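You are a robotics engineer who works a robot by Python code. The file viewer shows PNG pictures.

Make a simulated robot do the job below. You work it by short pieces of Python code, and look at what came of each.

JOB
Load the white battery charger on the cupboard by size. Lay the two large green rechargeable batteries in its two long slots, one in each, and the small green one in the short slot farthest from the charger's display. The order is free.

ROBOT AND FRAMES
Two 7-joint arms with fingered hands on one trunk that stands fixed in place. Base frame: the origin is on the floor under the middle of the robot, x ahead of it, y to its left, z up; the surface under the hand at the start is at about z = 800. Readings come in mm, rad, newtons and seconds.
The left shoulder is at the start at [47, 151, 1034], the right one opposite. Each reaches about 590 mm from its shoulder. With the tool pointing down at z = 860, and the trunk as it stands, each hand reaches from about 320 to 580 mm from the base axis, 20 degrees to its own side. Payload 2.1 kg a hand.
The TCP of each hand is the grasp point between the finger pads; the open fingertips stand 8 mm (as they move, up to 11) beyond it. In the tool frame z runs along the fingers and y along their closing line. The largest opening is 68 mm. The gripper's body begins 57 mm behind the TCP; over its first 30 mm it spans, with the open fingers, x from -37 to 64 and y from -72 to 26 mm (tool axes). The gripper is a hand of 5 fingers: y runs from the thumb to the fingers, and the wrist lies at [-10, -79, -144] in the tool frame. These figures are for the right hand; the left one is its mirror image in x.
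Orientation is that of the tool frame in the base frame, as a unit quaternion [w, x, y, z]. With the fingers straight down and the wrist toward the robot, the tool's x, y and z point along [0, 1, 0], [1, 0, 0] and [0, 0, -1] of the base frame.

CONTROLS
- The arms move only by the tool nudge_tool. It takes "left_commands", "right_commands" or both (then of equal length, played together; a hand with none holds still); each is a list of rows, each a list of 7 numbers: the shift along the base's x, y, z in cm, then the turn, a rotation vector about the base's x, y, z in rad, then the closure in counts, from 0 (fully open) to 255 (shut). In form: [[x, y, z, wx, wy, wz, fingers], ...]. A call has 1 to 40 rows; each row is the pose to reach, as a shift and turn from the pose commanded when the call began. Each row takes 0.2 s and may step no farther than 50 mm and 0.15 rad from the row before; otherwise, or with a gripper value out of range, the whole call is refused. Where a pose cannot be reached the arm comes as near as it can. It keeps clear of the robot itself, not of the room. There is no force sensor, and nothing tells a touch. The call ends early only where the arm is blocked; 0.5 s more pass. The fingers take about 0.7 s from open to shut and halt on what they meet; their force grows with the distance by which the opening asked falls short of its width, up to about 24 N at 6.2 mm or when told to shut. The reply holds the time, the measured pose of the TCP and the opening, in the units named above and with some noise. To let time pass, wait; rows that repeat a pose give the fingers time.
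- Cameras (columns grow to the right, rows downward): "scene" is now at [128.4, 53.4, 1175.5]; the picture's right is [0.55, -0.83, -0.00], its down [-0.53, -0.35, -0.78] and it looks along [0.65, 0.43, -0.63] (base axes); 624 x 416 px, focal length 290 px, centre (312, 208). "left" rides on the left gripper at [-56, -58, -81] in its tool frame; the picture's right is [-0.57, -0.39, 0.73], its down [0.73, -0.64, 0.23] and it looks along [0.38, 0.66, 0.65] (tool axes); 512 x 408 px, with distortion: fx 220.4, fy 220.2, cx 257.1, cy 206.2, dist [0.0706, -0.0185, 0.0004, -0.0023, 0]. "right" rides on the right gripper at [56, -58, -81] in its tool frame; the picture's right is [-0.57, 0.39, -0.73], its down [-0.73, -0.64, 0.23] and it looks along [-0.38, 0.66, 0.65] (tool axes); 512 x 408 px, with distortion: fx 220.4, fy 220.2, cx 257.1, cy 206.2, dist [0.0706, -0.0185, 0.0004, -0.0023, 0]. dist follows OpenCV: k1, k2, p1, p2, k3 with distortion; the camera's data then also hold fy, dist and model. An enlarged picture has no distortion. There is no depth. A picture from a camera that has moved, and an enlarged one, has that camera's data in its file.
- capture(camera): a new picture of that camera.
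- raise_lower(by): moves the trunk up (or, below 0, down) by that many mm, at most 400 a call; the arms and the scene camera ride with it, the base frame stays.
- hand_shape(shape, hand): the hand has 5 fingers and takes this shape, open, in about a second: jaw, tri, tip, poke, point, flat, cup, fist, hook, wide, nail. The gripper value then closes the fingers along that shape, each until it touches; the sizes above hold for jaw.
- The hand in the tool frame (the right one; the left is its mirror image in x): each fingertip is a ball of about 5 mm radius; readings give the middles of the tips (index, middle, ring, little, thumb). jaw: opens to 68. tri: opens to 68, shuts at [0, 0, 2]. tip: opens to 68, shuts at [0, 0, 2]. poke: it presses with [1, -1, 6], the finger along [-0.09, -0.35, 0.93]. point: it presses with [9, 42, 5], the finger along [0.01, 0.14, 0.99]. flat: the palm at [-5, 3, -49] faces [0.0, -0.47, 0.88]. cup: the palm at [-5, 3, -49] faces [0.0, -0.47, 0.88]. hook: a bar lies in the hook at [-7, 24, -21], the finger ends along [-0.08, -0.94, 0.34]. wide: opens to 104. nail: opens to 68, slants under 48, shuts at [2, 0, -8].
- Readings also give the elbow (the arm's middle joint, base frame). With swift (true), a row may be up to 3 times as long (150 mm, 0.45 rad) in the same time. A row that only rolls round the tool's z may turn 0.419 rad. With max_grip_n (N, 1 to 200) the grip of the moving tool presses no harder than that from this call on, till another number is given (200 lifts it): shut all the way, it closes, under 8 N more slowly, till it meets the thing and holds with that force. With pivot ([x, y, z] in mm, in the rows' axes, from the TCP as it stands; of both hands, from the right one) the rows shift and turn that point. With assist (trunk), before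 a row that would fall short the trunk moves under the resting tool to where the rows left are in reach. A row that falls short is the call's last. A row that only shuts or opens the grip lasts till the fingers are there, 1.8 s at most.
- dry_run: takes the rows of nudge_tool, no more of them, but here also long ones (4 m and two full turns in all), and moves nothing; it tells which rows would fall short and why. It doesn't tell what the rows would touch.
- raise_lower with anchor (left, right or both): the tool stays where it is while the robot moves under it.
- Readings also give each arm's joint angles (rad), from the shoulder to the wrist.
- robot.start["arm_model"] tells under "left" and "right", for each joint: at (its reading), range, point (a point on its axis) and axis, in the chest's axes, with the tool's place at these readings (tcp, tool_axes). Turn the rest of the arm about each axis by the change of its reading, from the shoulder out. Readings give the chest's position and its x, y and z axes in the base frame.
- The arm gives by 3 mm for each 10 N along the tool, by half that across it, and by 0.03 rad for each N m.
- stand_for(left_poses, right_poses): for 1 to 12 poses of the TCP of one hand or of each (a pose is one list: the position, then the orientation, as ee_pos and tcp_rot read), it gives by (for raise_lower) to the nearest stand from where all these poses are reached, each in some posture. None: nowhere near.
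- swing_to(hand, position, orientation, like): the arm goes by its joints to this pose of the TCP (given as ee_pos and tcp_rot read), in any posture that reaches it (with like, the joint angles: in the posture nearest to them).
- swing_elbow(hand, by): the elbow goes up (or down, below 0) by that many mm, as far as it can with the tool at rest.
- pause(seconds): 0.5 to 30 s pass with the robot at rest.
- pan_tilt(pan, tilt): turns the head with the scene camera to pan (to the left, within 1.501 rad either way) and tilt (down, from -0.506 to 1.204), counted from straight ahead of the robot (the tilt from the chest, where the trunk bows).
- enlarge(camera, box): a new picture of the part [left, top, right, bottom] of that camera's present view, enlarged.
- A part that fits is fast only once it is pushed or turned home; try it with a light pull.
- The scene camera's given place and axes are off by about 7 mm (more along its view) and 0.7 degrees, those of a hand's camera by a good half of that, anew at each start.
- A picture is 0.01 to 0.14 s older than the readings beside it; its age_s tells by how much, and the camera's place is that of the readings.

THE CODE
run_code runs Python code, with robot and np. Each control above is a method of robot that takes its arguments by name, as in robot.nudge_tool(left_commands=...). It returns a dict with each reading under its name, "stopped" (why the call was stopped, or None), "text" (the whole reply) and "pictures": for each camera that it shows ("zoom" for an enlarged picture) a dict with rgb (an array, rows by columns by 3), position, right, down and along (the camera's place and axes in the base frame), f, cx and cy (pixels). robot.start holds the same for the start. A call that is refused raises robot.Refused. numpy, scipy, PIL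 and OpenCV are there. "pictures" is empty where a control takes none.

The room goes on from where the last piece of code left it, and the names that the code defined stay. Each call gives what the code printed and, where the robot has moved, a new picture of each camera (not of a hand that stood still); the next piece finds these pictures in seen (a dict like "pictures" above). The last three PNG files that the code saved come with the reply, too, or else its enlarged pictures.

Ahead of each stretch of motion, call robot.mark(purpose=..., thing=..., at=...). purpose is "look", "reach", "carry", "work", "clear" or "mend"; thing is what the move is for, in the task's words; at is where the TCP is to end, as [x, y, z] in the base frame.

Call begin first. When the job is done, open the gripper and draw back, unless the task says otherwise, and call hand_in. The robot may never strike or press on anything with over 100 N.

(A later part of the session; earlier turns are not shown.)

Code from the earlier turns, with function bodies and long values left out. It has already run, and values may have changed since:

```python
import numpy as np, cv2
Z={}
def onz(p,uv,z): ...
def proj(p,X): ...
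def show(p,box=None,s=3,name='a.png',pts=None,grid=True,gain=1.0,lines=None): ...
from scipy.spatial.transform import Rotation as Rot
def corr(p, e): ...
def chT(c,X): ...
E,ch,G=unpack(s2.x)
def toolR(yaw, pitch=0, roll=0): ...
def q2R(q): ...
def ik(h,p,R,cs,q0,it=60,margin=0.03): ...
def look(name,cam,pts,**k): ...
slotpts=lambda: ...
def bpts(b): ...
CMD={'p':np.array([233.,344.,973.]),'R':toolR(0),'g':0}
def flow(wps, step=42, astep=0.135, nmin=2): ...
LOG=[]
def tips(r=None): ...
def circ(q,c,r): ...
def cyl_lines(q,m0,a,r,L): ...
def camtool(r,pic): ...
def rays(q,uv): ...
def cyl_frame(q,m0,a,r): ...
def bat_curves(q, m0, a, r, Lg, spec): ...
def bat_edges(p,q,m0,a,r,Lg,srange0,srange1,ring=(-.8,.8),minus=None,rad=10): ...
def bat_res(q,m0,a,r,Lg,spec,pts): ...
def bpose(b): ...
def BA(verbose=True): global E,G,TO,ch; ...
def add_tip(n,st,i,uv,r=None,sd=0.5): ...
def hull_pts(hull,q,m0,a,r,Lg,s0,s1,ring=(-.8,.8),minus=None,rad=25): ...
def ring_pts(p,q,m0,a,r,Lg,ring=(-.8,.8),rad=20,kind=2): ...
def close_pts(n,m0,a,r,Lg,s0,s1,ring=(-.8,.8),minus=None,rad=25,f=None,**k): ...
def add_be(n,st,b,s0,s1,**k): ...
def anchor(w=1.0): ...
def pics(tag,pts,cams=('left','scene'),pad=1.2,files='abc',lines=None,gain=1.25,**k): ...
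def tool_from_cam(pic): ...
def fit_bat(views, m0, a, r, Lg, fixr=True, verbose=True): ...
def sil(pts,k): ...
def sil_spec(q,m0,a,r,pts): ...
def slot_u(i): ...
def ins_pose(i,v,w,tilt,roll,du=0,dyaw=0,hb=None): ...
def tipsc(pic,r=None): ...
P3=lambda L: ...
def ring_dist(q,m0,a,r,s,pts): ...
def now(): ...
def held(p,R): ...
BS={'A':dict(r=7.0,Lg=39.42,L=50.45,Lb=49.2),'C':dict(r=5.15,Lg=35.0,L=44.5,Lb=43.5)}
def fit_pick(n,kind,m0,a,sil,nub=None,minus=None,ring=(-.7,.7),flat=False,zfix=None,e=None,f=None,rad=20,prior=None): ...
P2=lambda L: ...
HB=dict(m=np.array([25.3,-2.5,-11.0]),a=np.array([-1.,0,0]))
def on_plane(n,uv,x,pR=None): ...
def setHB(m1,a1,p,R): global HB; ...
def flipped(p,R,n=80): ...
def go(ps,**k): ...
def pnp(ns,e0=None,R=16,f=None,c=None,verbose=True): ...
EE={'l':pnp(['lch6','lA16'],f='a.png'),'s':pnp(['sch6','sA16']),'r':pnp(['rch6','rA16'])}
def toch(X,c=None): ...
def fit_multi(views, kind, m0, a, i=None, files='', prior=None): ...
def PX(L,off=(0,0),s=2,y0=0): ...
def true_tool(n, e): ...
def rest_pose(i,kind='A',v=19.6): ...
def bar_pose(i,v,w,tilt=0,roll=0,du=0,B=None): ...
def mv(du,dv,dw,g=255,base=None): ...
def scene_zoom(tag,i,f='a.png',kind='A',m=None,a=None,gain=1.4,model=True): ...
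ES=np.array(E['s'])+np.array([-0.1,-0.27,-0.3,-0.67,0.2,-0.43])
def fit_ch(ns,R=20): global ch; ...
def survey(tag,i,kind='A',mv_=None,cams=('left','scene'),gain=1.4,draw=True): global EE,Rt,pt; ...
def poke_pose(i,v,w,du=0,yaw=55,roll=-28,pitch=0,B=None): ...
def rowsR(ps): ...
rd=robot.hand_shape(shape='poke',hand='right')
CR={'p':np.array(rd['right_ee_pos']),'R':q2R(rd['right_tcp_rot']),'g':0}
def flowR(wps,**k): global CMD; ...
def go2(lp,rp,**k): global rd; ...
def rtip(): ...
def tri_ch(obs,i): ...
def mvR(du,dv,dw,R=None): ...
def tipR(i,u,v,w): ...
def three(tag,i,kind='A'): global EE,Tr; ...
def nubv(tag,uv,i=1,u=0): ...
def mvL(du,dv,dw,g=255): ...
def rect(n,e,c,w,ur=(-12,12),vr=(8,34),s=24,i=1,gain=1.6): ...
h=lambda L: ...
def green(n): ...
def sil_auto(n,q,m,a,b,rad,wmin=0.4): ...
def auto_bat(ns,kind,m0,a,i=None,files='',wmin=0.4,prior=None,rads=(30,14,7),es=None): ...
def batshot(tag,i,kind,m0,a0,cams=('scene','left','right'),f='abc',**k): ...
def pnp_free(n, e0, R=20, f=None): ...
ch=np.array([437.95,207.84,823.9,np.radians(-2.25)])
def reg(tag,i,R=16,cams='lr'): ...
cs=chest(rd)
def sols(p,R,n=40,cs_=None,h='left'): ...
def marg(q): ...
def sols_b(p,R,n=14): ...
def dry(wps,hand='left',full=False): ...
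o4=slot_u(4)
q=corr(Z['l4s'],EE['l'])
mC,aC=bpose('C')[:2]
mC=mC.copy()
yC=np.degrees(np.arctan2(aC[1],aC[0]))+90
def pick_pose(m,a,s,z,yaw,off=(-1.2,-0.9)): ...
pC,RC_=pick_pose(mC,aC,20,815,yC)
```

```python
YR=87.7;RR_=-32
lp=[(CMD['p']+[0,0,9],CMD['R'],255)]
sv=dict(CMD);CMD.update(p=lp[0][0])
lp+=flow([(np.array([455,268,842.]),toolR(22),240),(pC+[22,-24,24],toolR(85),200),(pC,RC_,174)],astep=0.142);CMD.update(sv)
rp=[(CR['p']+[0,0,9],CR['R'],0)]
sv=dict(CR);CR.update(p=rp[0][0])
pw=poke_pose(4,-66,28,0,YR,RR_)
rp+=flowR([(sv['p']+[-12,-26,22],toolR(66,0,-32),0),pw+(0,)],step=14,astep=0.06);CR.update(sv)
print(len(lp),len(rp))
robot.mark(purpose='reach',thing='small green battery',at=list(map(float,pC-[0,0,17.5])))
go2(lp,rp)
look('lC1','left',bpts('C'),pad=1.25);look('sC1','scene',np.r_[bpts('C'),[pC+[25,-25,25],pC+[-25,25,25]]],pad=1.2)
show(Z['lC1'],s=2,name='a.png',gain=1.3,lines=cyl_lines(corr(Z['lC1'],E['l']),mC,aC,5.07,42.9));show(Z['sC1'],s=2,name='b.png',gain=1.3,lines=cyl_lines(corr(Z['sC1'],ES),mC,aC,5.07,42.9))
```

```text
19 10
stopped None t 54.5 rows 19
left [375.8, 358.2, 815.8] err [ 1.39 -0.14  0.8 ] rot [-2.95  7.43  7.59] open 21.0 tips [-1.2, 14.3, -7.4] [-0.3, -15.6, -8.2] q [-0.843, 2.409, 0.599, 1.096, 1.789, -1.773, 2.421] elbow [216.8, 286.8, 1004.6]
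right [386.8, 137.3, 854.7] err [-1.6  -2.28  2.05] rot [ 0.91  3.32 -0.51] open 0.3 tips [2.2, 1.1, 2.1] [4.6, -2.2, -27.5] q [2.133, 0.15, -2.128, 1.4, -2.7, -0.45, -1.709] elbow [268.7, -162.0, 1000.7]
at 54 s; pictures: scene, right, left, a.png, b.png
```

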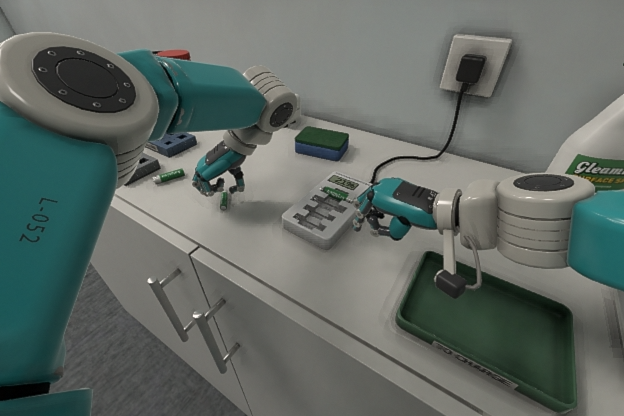

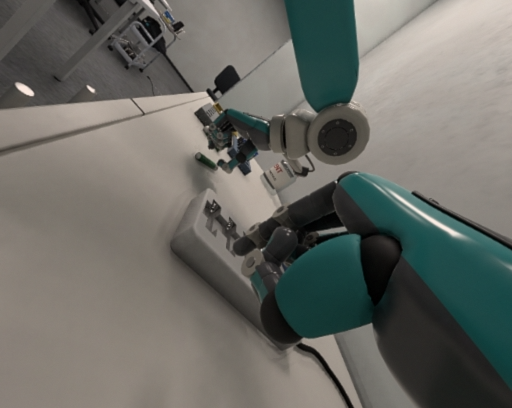

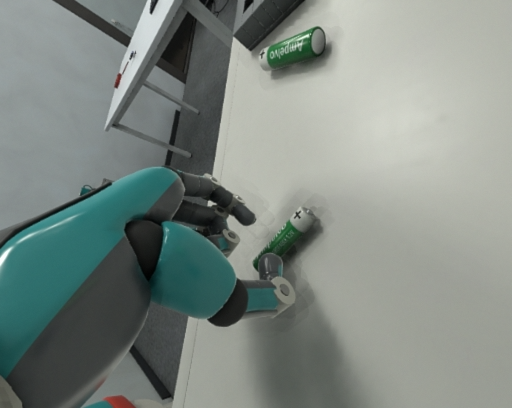

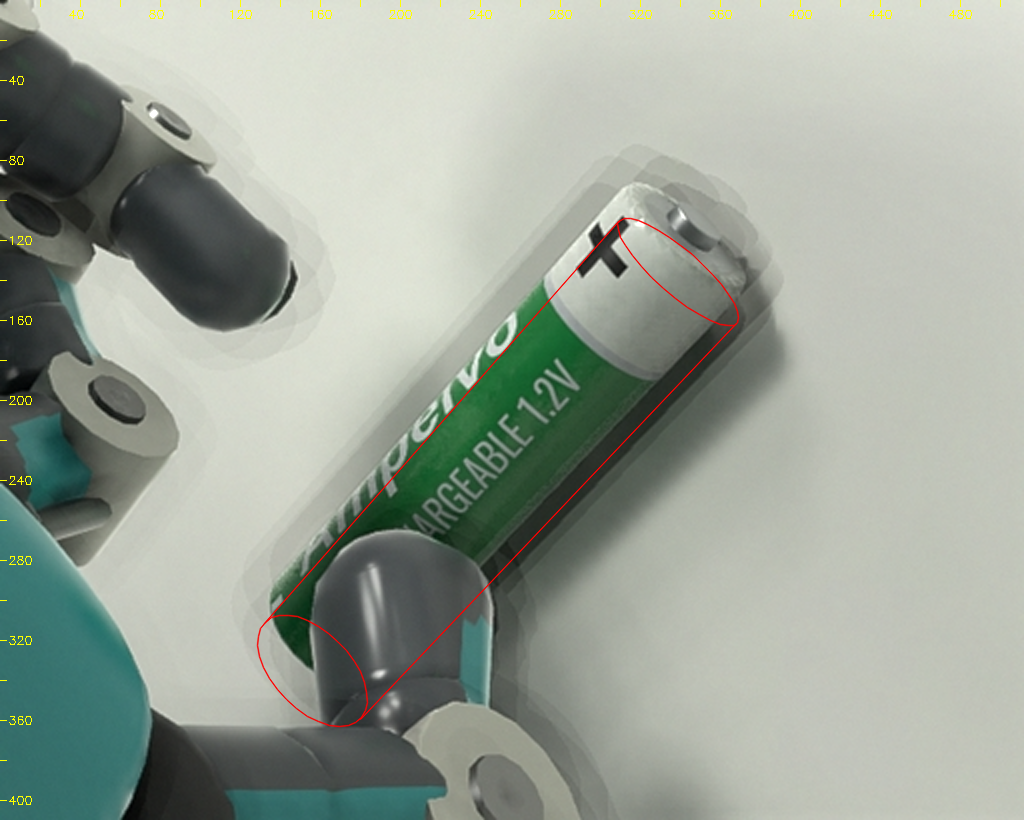

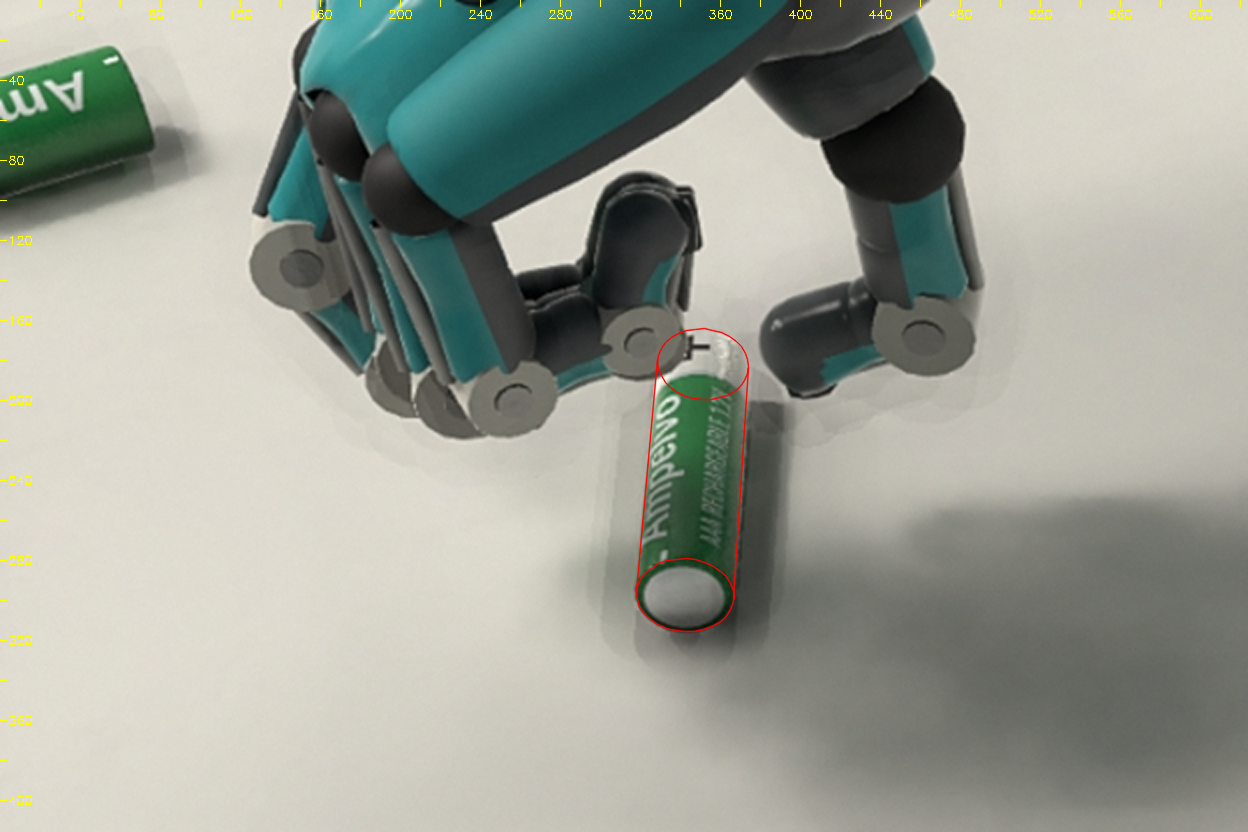

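```python
n='lC1';sil=h([(290,565),(420,415),(535,290),(485,562),(570,470),(645,388)])
m1,a1=fit_pick(n,'C',mC+[0,2,0],aC,sil,nub=np.array([697,223])/2,minus=h([(272,615),(285,645),(308,667)]),flat=True,f='a.png')
m2,a2=fit_pick(n,'C',mC+[0,2,0],aC,sil,nub=np.array([697,223])/2,minus=h([(272,615),(285,645),(308,667)]),flat=True,zfix=(806.3,0.7))
p_,R_=tool_from_cam(Z[n]);print('tool',p_,p_-CMD['p'])
for m_,a_ in ((m1,a1),(m2,a2)): print('in tool: minus',R_.T@(m_-p_),'axis',R_.T@a_,'at20',R_.T@(m_+a_*20-p_))
# thumb tip in scene / left
qs=corr(Z['sC1'],ES);tt=np.array(rd['left_fingertips'][4]);print('thumb proj scene',proj(qs,p_+R_@tt)*2,'left',proj(corr(Z[n],E['l']),p_+R_@tt)*2)
show(Z['sC1'],s=2,name='b.png',gain=1.3,lines=[circ(qs,p_+R_@np.array(rd['left_fingertips'][j]),4.8) for j in (0,4)])
```

```text
lC1 mid [377.   362.44 806.02] yaw 42.82 tilt 0.0 res 2.5 sd [0.25 0.06 0.29] [ 0.25 11.46]
lC1 mid [377.03 362.43 806.06] yaw 42.82 tilt 0.0 res 2.5 sd [0.24 0.06 0.27] [ 0.25 11.46]
tool [374.5  360.83 814.85] [ 0.09  2.49 -0.15]
in tool: minus [18.97 -0.22  8.95] axis [-1.   -0.02 -0.01] at20 [-1.02 -0.53  8.83]
in tool: minus [18.95 -0.24  8.92] axis [-1.   -0.02 -0.01] at20 [-1.04 -0.56  8.79]
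thumb proj scene [[787.22 348.51]] left [[397.2  625.23]]
at 54 s; pictures: a.png, b.png
```

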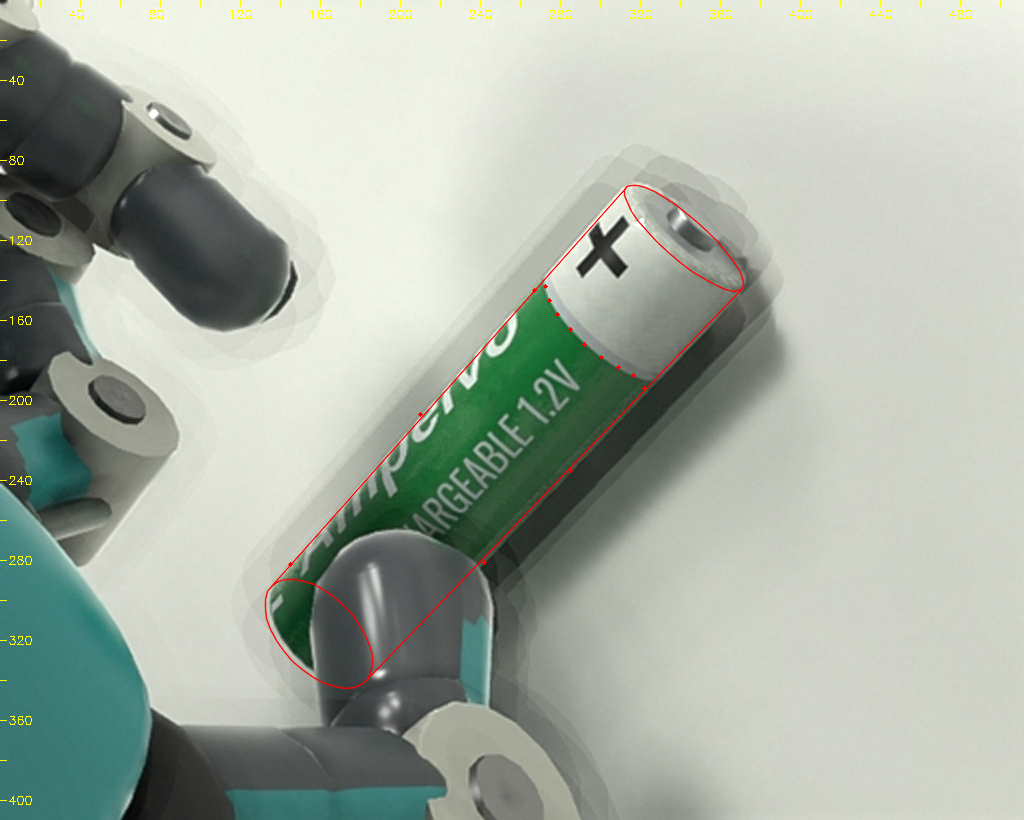

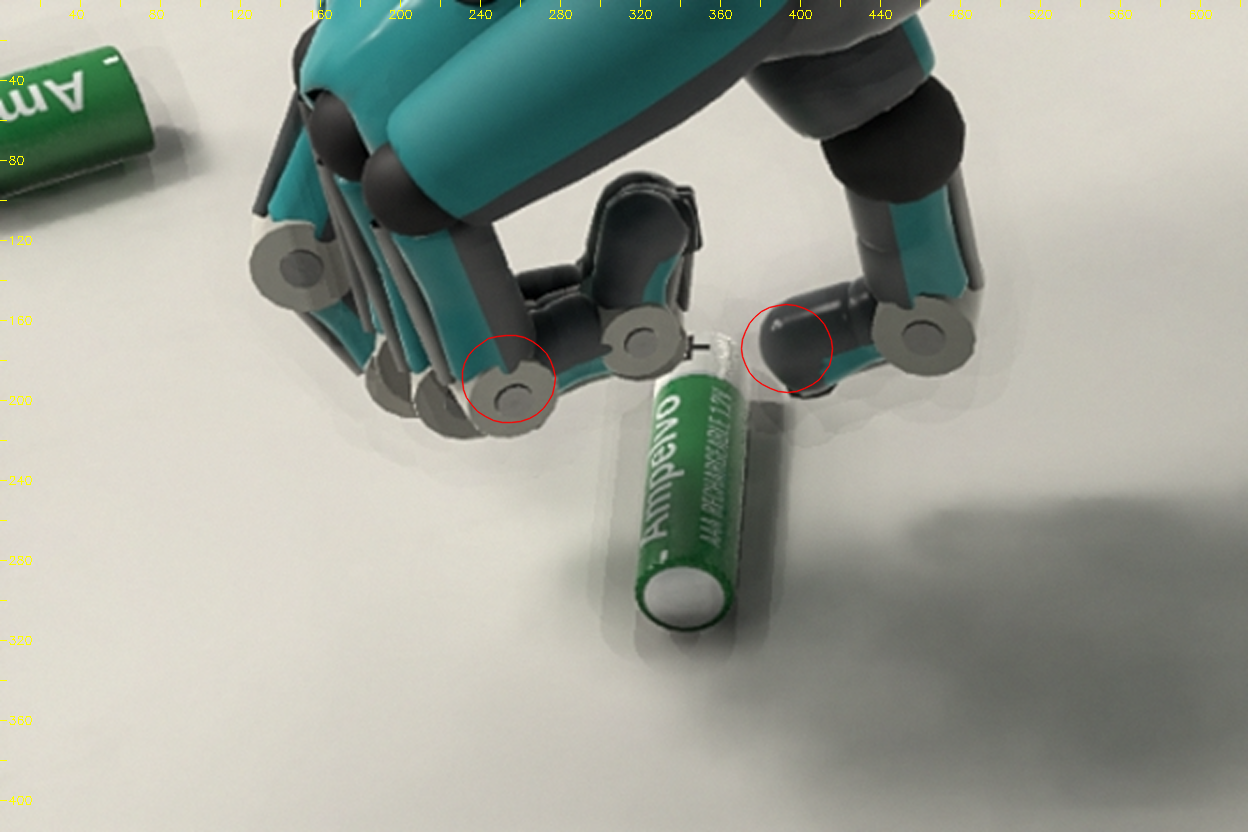

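```python
p0=CMD['p'].copy();R=CMD['R']
robot.mark(purpose='reach',thing='small green battery',at=list(map(float,p0-[0,0,17.6])))
go([(p0-[0,0,10],R,174),(p0-[0,0,16],R,174),(p0-[0,0,17.6],R,174),(p0-[0,0,17.6],R,255)],max_grip_n=5)
look('lC2','left',bpts('C'),pad=1.25);look('sC2','scene',np.r_[bpts('C'),[pC+[25,-25,15],pC+[-25,25,15]]],pad=1.1)
show(Z['lC2'],s=2,name='a.png',gain=1.3);show(Z['sC2'],s=2,name='b.png',gain=1.3,lines=cyl_lines(corr(Z['sC2'],ES),mC,aC,5.07,42.9))
```

```text
stopped None t 56.6 pos [373.9, 358.7, 797.3] err [-0.51  0.36 -0.1 ] roterr [-2.96  7.44  5.73] open 6.7
 tips [-2.5, 3.4, -7.2] [-0.9, -14.7, -7.4] q [-0.89, 2.405, 0.597, 1.1, 1.787, -1.728, 2.44] elbow [221.9, 285.4, 995.5] chest [46.4, 1.2, 936.7]
at 57 s; pictures: scene, left, a.png, b.png
```

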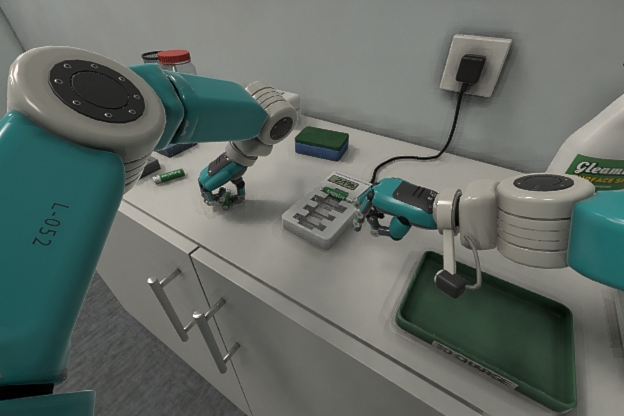

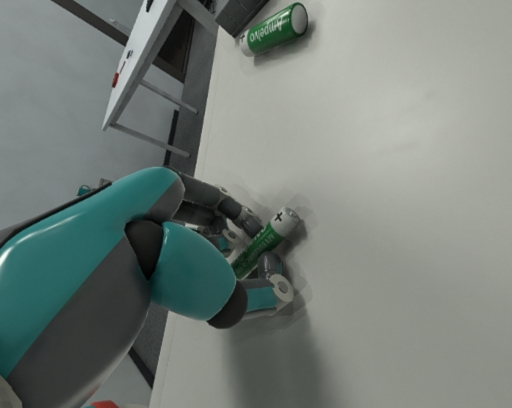

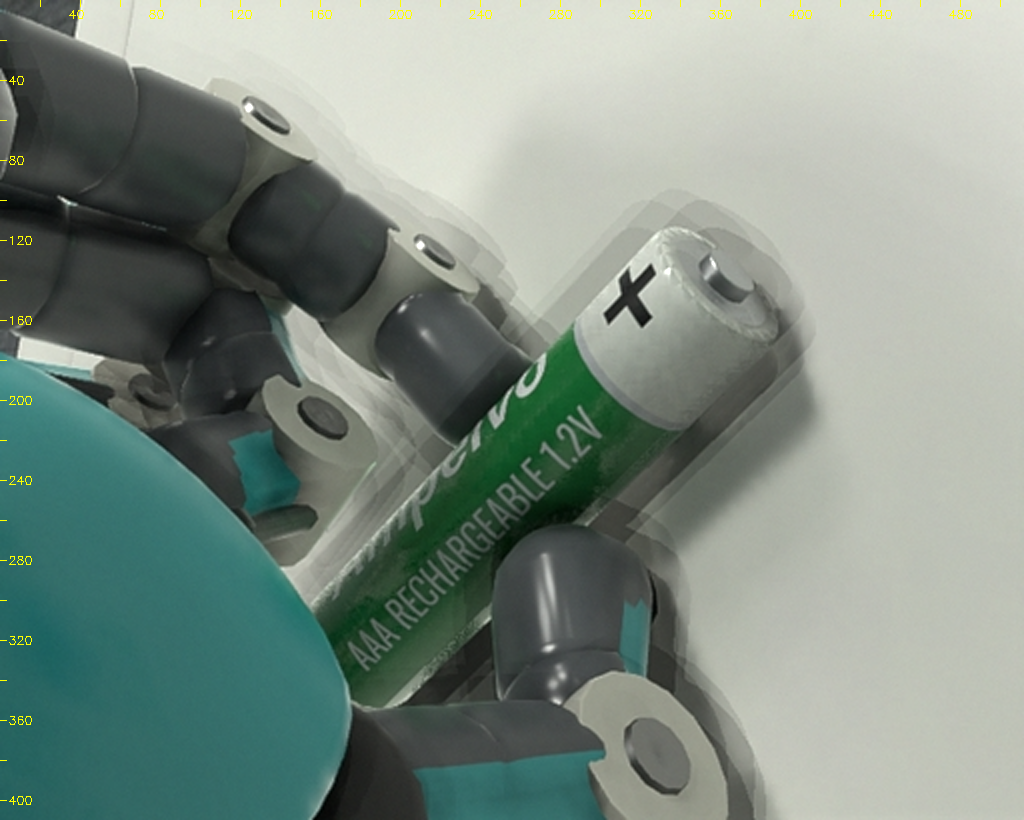

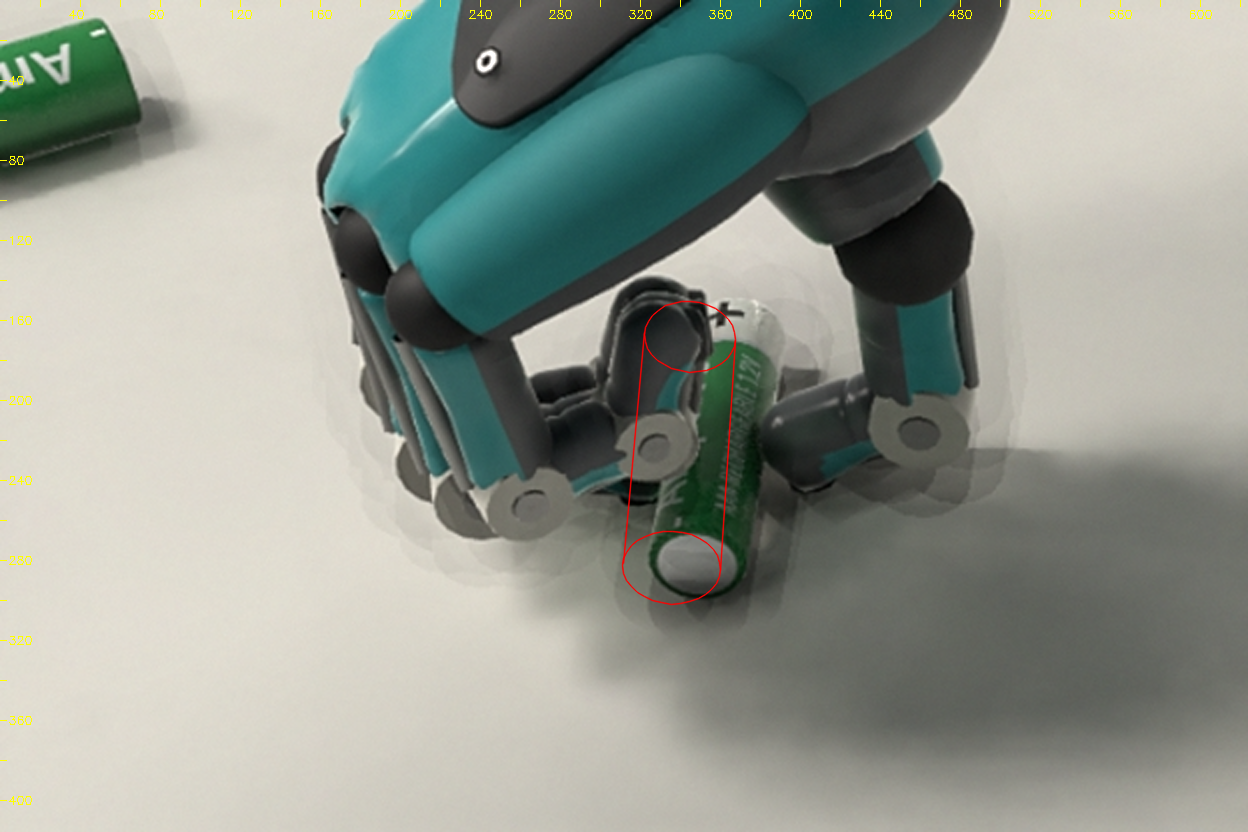

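```python
p0=CMD['p'].copy()
robot.mark(purpose='carry',thing='small green battery',at=list(map(float,chT(ch,[o4,-8,-6])[0])))
go([(p0+[0,0,7],R,255),(p0+[0,0,15],R,255),(p0+[0,0,23],R,255)])
P_=CMD['p']+np.array([R@np.array(x) for x in ([26,-3,-10],[-30,-3,-10],[0,8,-10],[0,-16,-10])])
look('lC3','left',P_,pad=1.15);look('sC3','scene',P_,pad=1.5,minw=45)
show(Z['lC3'],s=2,name='a.png',gain=1.3);show(Z['sC3'],s=2,name='b.png',gain=1.3)
```

```text
stopped None t 57.8 pos [375.3, 360.3, 820.5] err [0.89 1.96 0.1 ] roterr [-2.96  7.44  5.73] open 4.5
 tips [-2.5, 3.4, -7.2] [-1.3, -11.7, -8.5] q [-0.833, 2.414, 0.597, 1.08, 1.791, -1.785, 2.402] elbow [220.6, 284.1, 1006.0] chest [46.6, 1.2, 936.7]
at 58 s; pictures: scene, left, a.png, b.png
```

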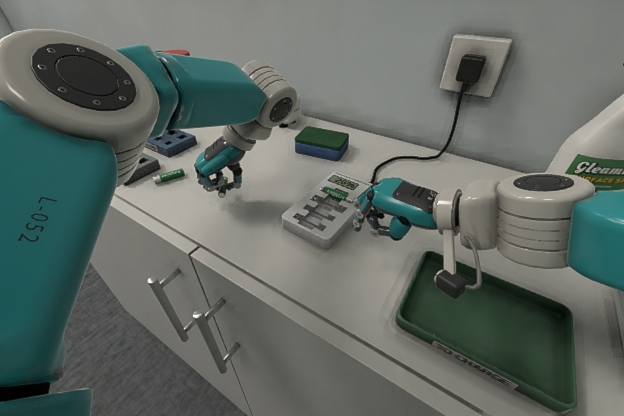

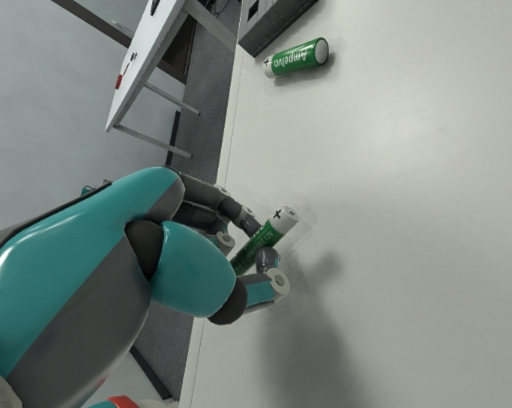

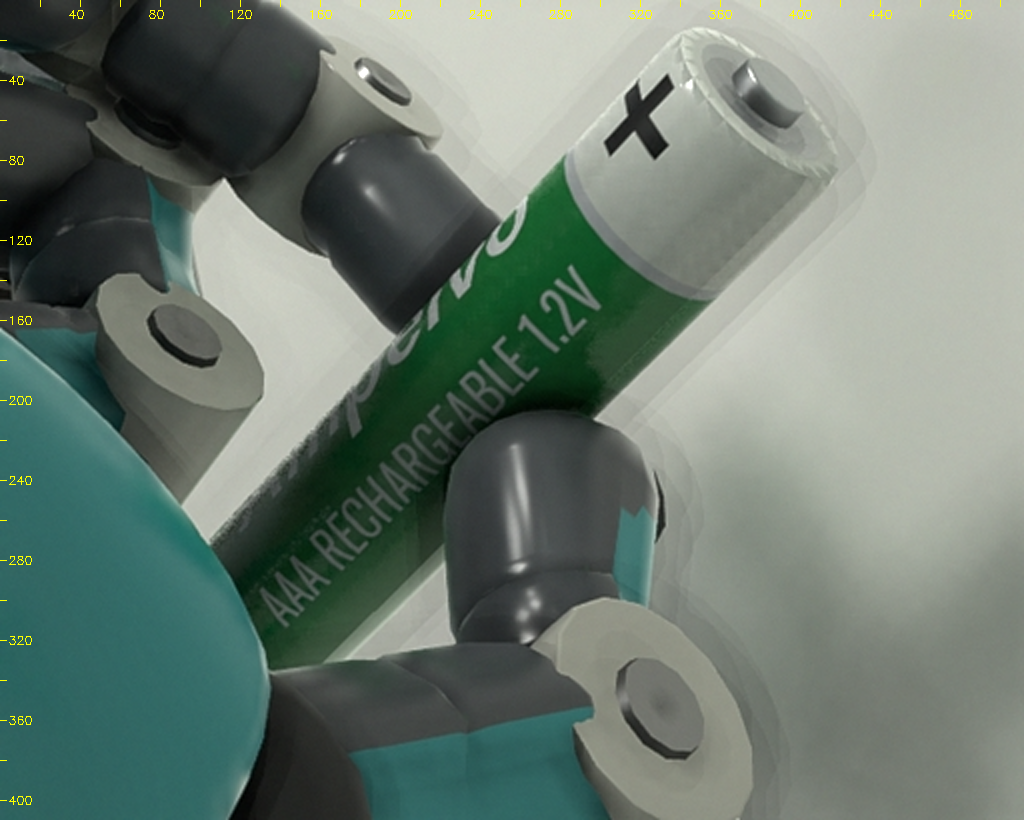

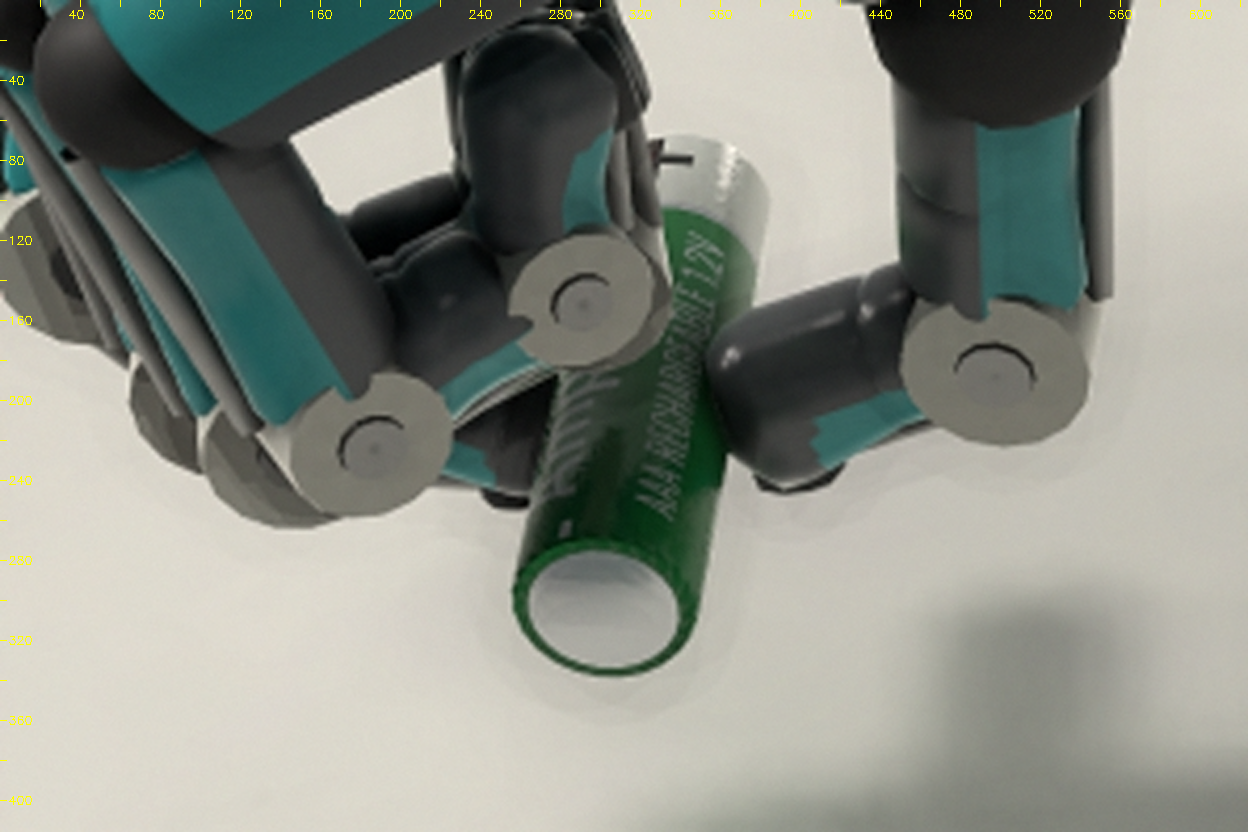

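```python
n='lC3';p_,R_=tool_from_cam(Z[n]);tm=(np.array(rd['left_fingertips'][0])+np.array(rd['left_fingertips'][4]))/2
def pr(m,a):
    mt,at=R_.T@(m-p_),R_.T@a;X=mt+at*(tm[0]-mt[0])/at[0];return np.array([(X[1]-tm[1])/0.7,(X[2]-tm[2]+0.8)/1.5])
m0=p_+R_@np.array([19,-3,-9]);a0=R_@np.array([-1,-.07,0]);a0/=np.linalg.norm(a0)
m1,a1=fit_pick(n,'C',m0,a0,h([(215,540),(300,447),(390,342),(480,245),(560,158),(605,408),(660,352),(712,298),(340,655),(400,595)]),nub=np.array([774,87])/2,f='a.png',prior=pr)
setHB(m1,a1,p_,R_)
qs=corr(Z['sC3'],ES);mc=proj(qs,m1)[0];print(mc*2);qs['cx']+=605/2-mc[0];qs['cy']+=607/2-mc[1]
show(Z['sC3'],s=2,name='b.png',gain=1.3,lines=cyl_lines(qs,m1,a1,5.07,42.9)+[circ(qs,p_+R_@np.array(rd['left_fingertips'][j]),4.8) for j in (0,4)])
```

```text
lC3 mid [380.53 362.68 830.99] yaw 33.69 tilt 7.43 res 2.7 sd [0.46 0.19 0.35] [1.06 1.45]
HB {'m': array([16.74, -0.57, -6.09]), 'a': array([-0.98, -0.17, -0.14])}
[516.94 604.02]
at 58 s; pictures: a.png, b.png
```

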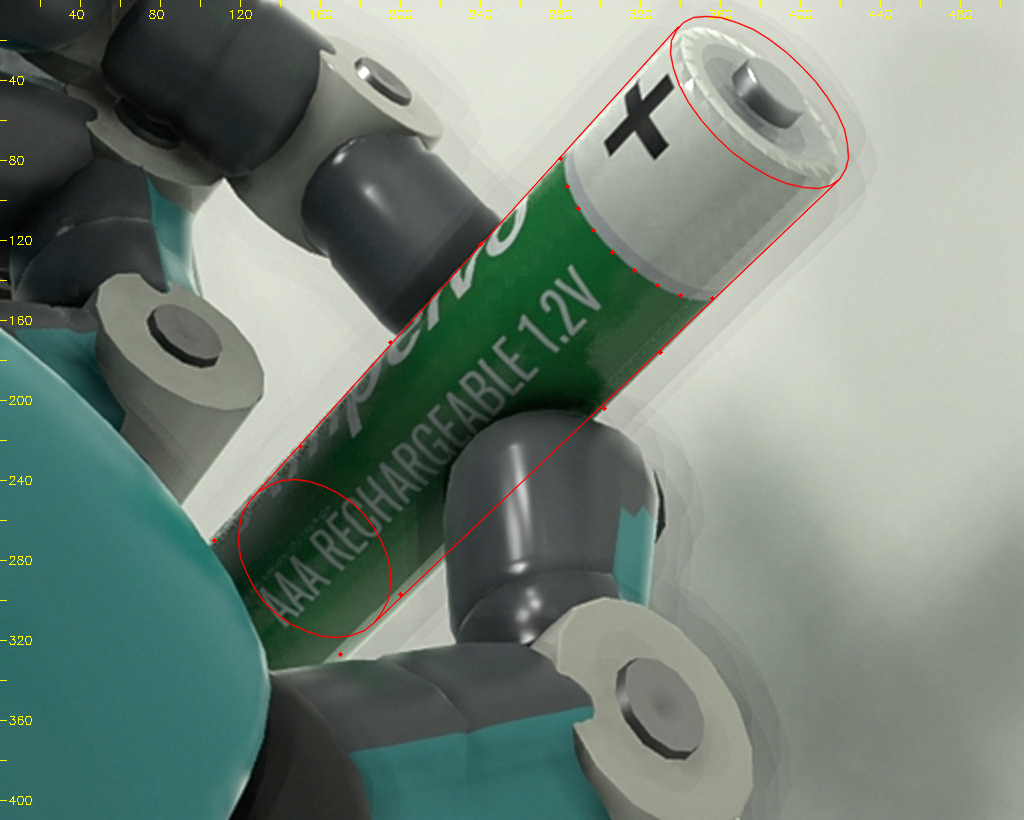

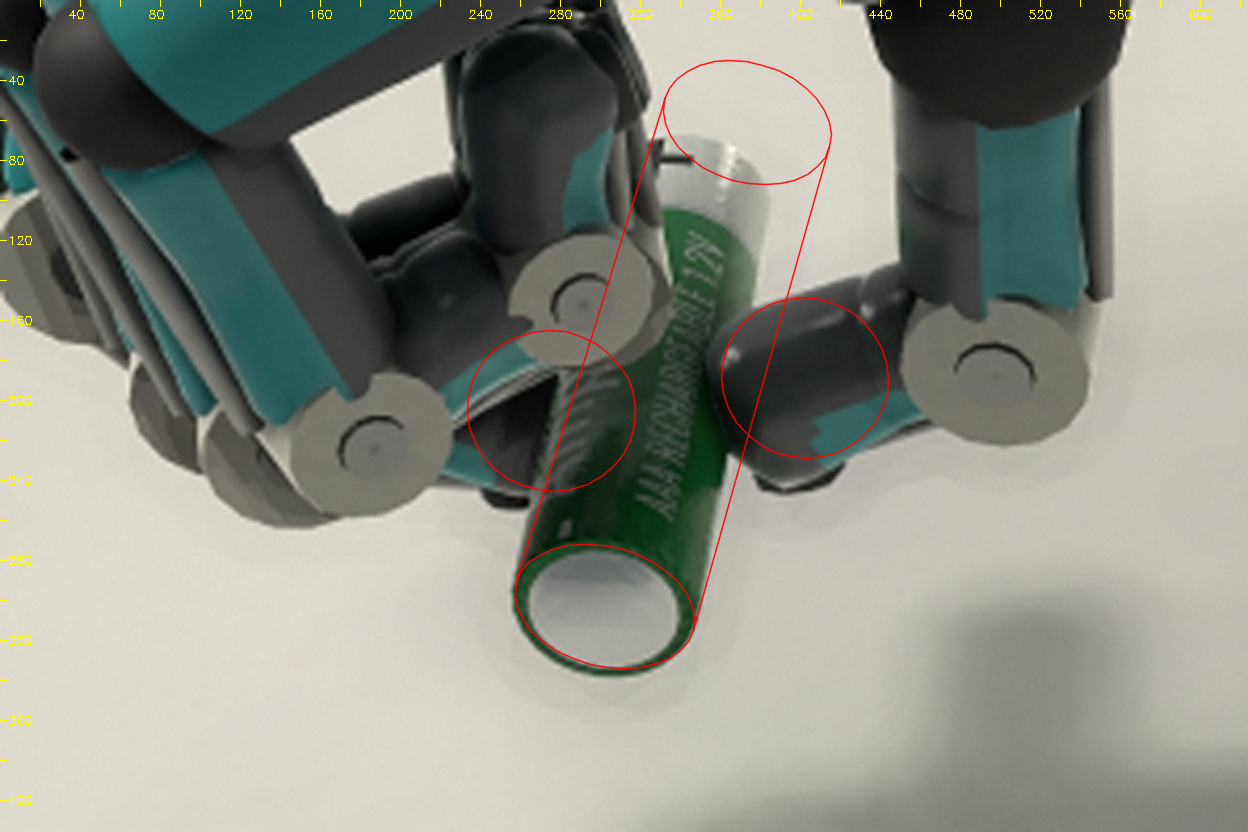

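```python
BS['C']=dict(r=4.98,L=43.7,Lg=34.3,Lb=42.7)
def pr2(m,a):
    qs=corr(Z['sC3'],ES);mc=proj(qs,m)[0];qs['cx']+=605/2-mc[0];qs['cy']+=607/2-mc[1]
    d1=ring_dist(qs,m,a,4.98,34.3,np.array(h([(668,210),(700,215),(735,237)])))
    d2=ring_dist(qs,m,a,4.9,42.7,np.array(h([(680,136),(720,143),(755,170)])))
    s1,p1=sil_spec(qs,m,a,4.98,h([(757,290),(768,215),(712,540),(527,535),(560,385)]))
    return np.r_[pr(m,a)*0.5,d1/1.0,d2/1.0,bat_res(qs,m,a,4.98,34.3,s1,p1)/1.0]
m1,a1=fit_pick(n,'C',m0,a0,h([(215,540),(300,447),(390,342),(480,245),(560,158),(605,408),(660,352),(712,298),(345,658),(402,598)]),nub=np.array([774,87])/2,f='a.png',prior=pr2)
setHB(m1,a1,p_,R_)
qs=corr(Z['sC3'],ES);mc=proj(qs,m1)[0];print(mc*2);qs['cx']+=605/2-mc[0];qs['cy']+=607/2-mc[1]
show(Z['sC3'],s=2,name='b.png',gain=1.3,lines=cyl_lines(qs,m1,a1,4.98,42.7)+[circ(qs,p_+R_@np.array(rd['left_fingertips'][j]),4.8) for j in (0,4)])
```

```text
lC3 mid [380.92 361.01 832.95] yaw 39.84 tilt -0.27 res 4.2 sd [0.39 0.07 0.4 ] [0.11 0.13]
HB {'m': array([ 18.  ,  -4.37, -10.99]), 'a': array([-1.  , -0.07, -0.  ])}
[566.32 541.55]
at 58 s; pictures: a.png, b.png
```

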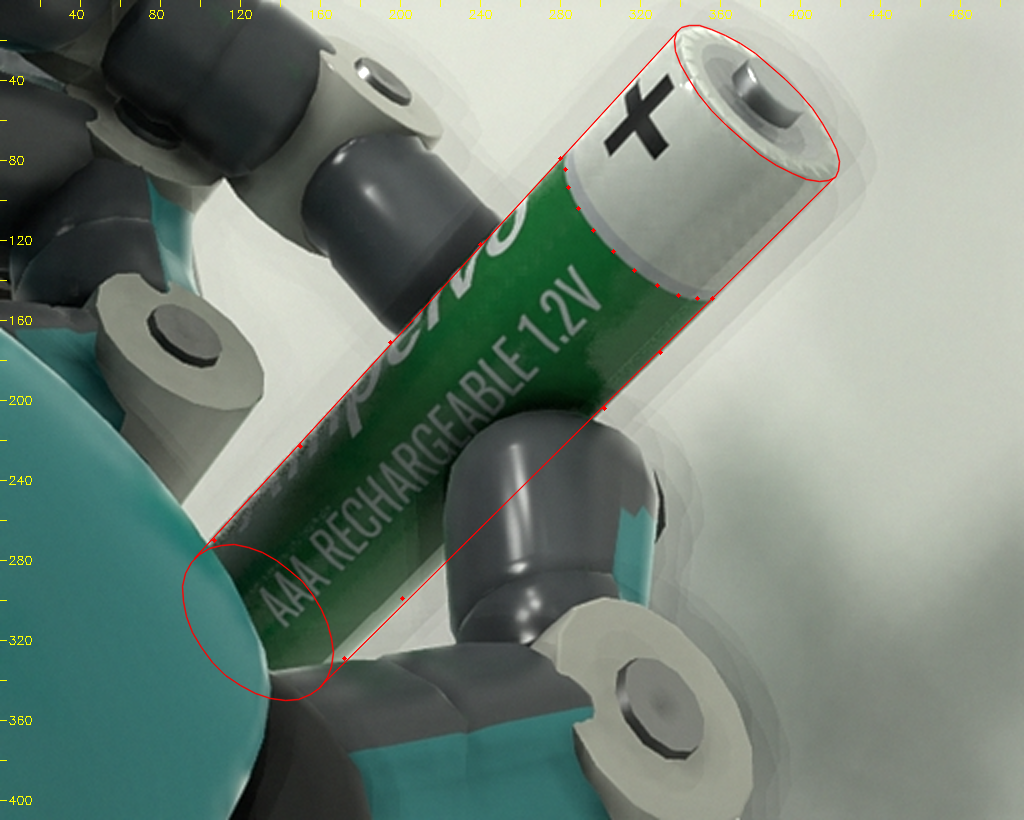

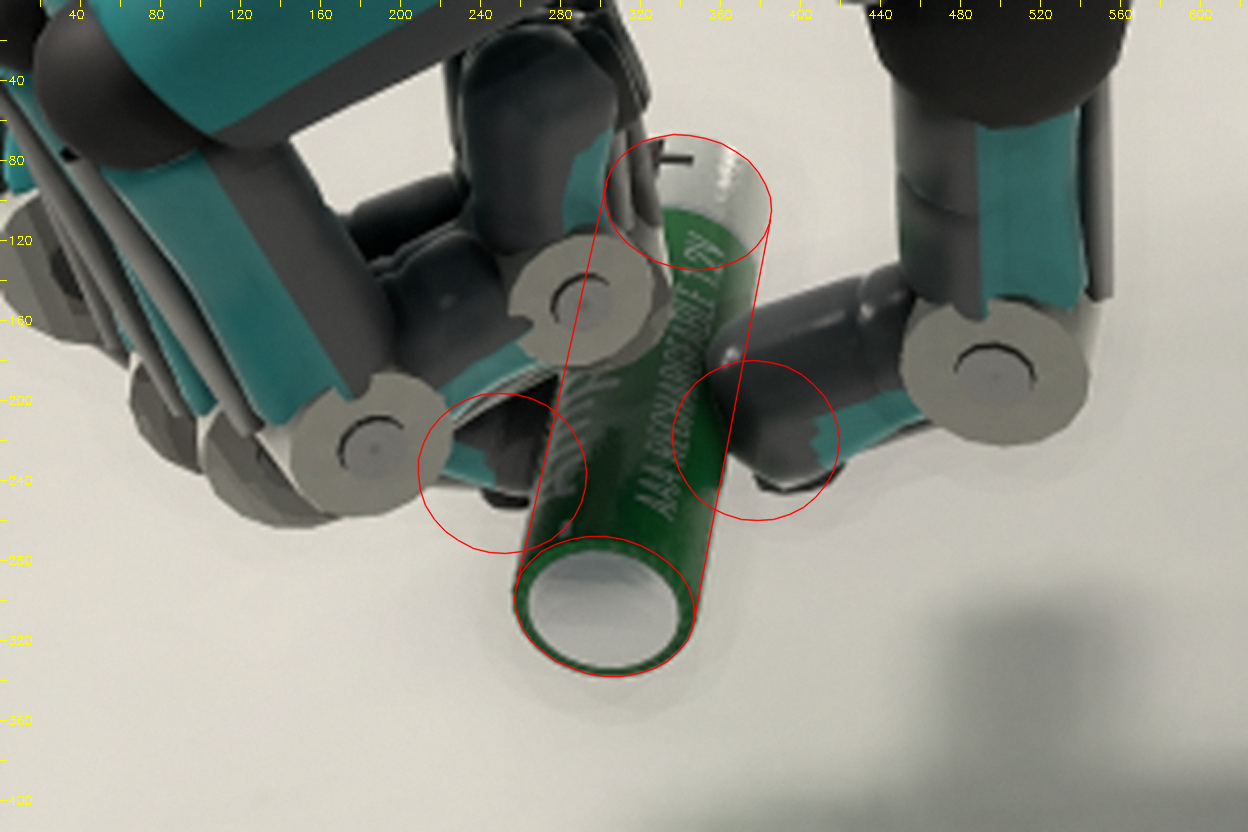

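```python
BS['C']=dict(r=5.05,L=43.8,Lg=34.35,Lb=42.8)
HB['m']=np.array([18.8,-3.4,-9.8])
look('sC3w','scene',slotpts(),pad=1.15);fit_ch(['sC3w'],R=25)
ph,Rh=ins_pose(4,11.0,8.0,16,10);print(ph)
lp=flow([(np.array([381,318,838.]),toolR(92),255),(np.array([388,250,844.]),Rot.from_rotvec([-.14,0,0]).as_matrix()@toolR(36,0,5),255),(ph,Rh,255)],astep=0.142);print(len(lp))
robot.mark(purpose='carry',thing='small green battery',at=list(map(float,ins_pose(4,13.5,-3,16,10)[0])))
go(lp)
reg('C4',4)
pt,Rt=true_tool('lC4w',EE['l']);print('true tool',pt,pt-CMD['p'],Rot.from_matrix(Rt@CMD['R'].T).as_rotvec()*1e3)
m0,a0=held(pt,Rt);print('pred',toch(m0)-[o4,0,0],toch(m0+a0*43.8)-[o4,0,0])
mm,aa=batshot('C4',4,'C',m0,a0,rads=(20,10,6))
```

```text
charger [438.02 207.55] -2.27 moved [0.03 0.01] 0.03 inl 77 78
[393.1  199.63 826.92]
18
stopped None t 61.9 pos [394.4, 199.9, 825.8] err [ 1.3   0.27 -1.12] roterr [ 3.86 -1.91  9.42] open 4.5
 tips [-2.5, 3.4, -7.2] [-1.3, -11.7, -8.5] q [-0.639, 2.033, 0.819, 1.841, 1.761, -0.916, 0.724] elbow [158.1, 337.3, 997.7] chest [46.2, 1.3, 936.4]
charger [437.92 207.65] -2.26 moved [-0.1   0.09] 0.01 inl 47 52
['lC4w'] de [ 0.88 -0.04 -1.09 -7.09 -3.03  1.25] n 41 inl 39
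['rC4w'] de [ 1.4  -0.38  0.82  2.79  1.81 -0.42] n 27 inl 26
true tool [393.87 199.58 827.04] [ 0.76 -0.05  0.12] [ 8.61  1.58 11.31]
pred [ 0.64 10.82  8.31] [  1.14 -31.39  20.02]
n [18, 22, 7] inl 42 sd [0.13 0.16 0.15]
slot 4 minus [ 0.76 11.2   7.04] nub [  1.49 -31.09  18.42] tilt 15.1 yaw 1.0
at 62 s; pictures: scene, left, a.png, b.png, c.png
```

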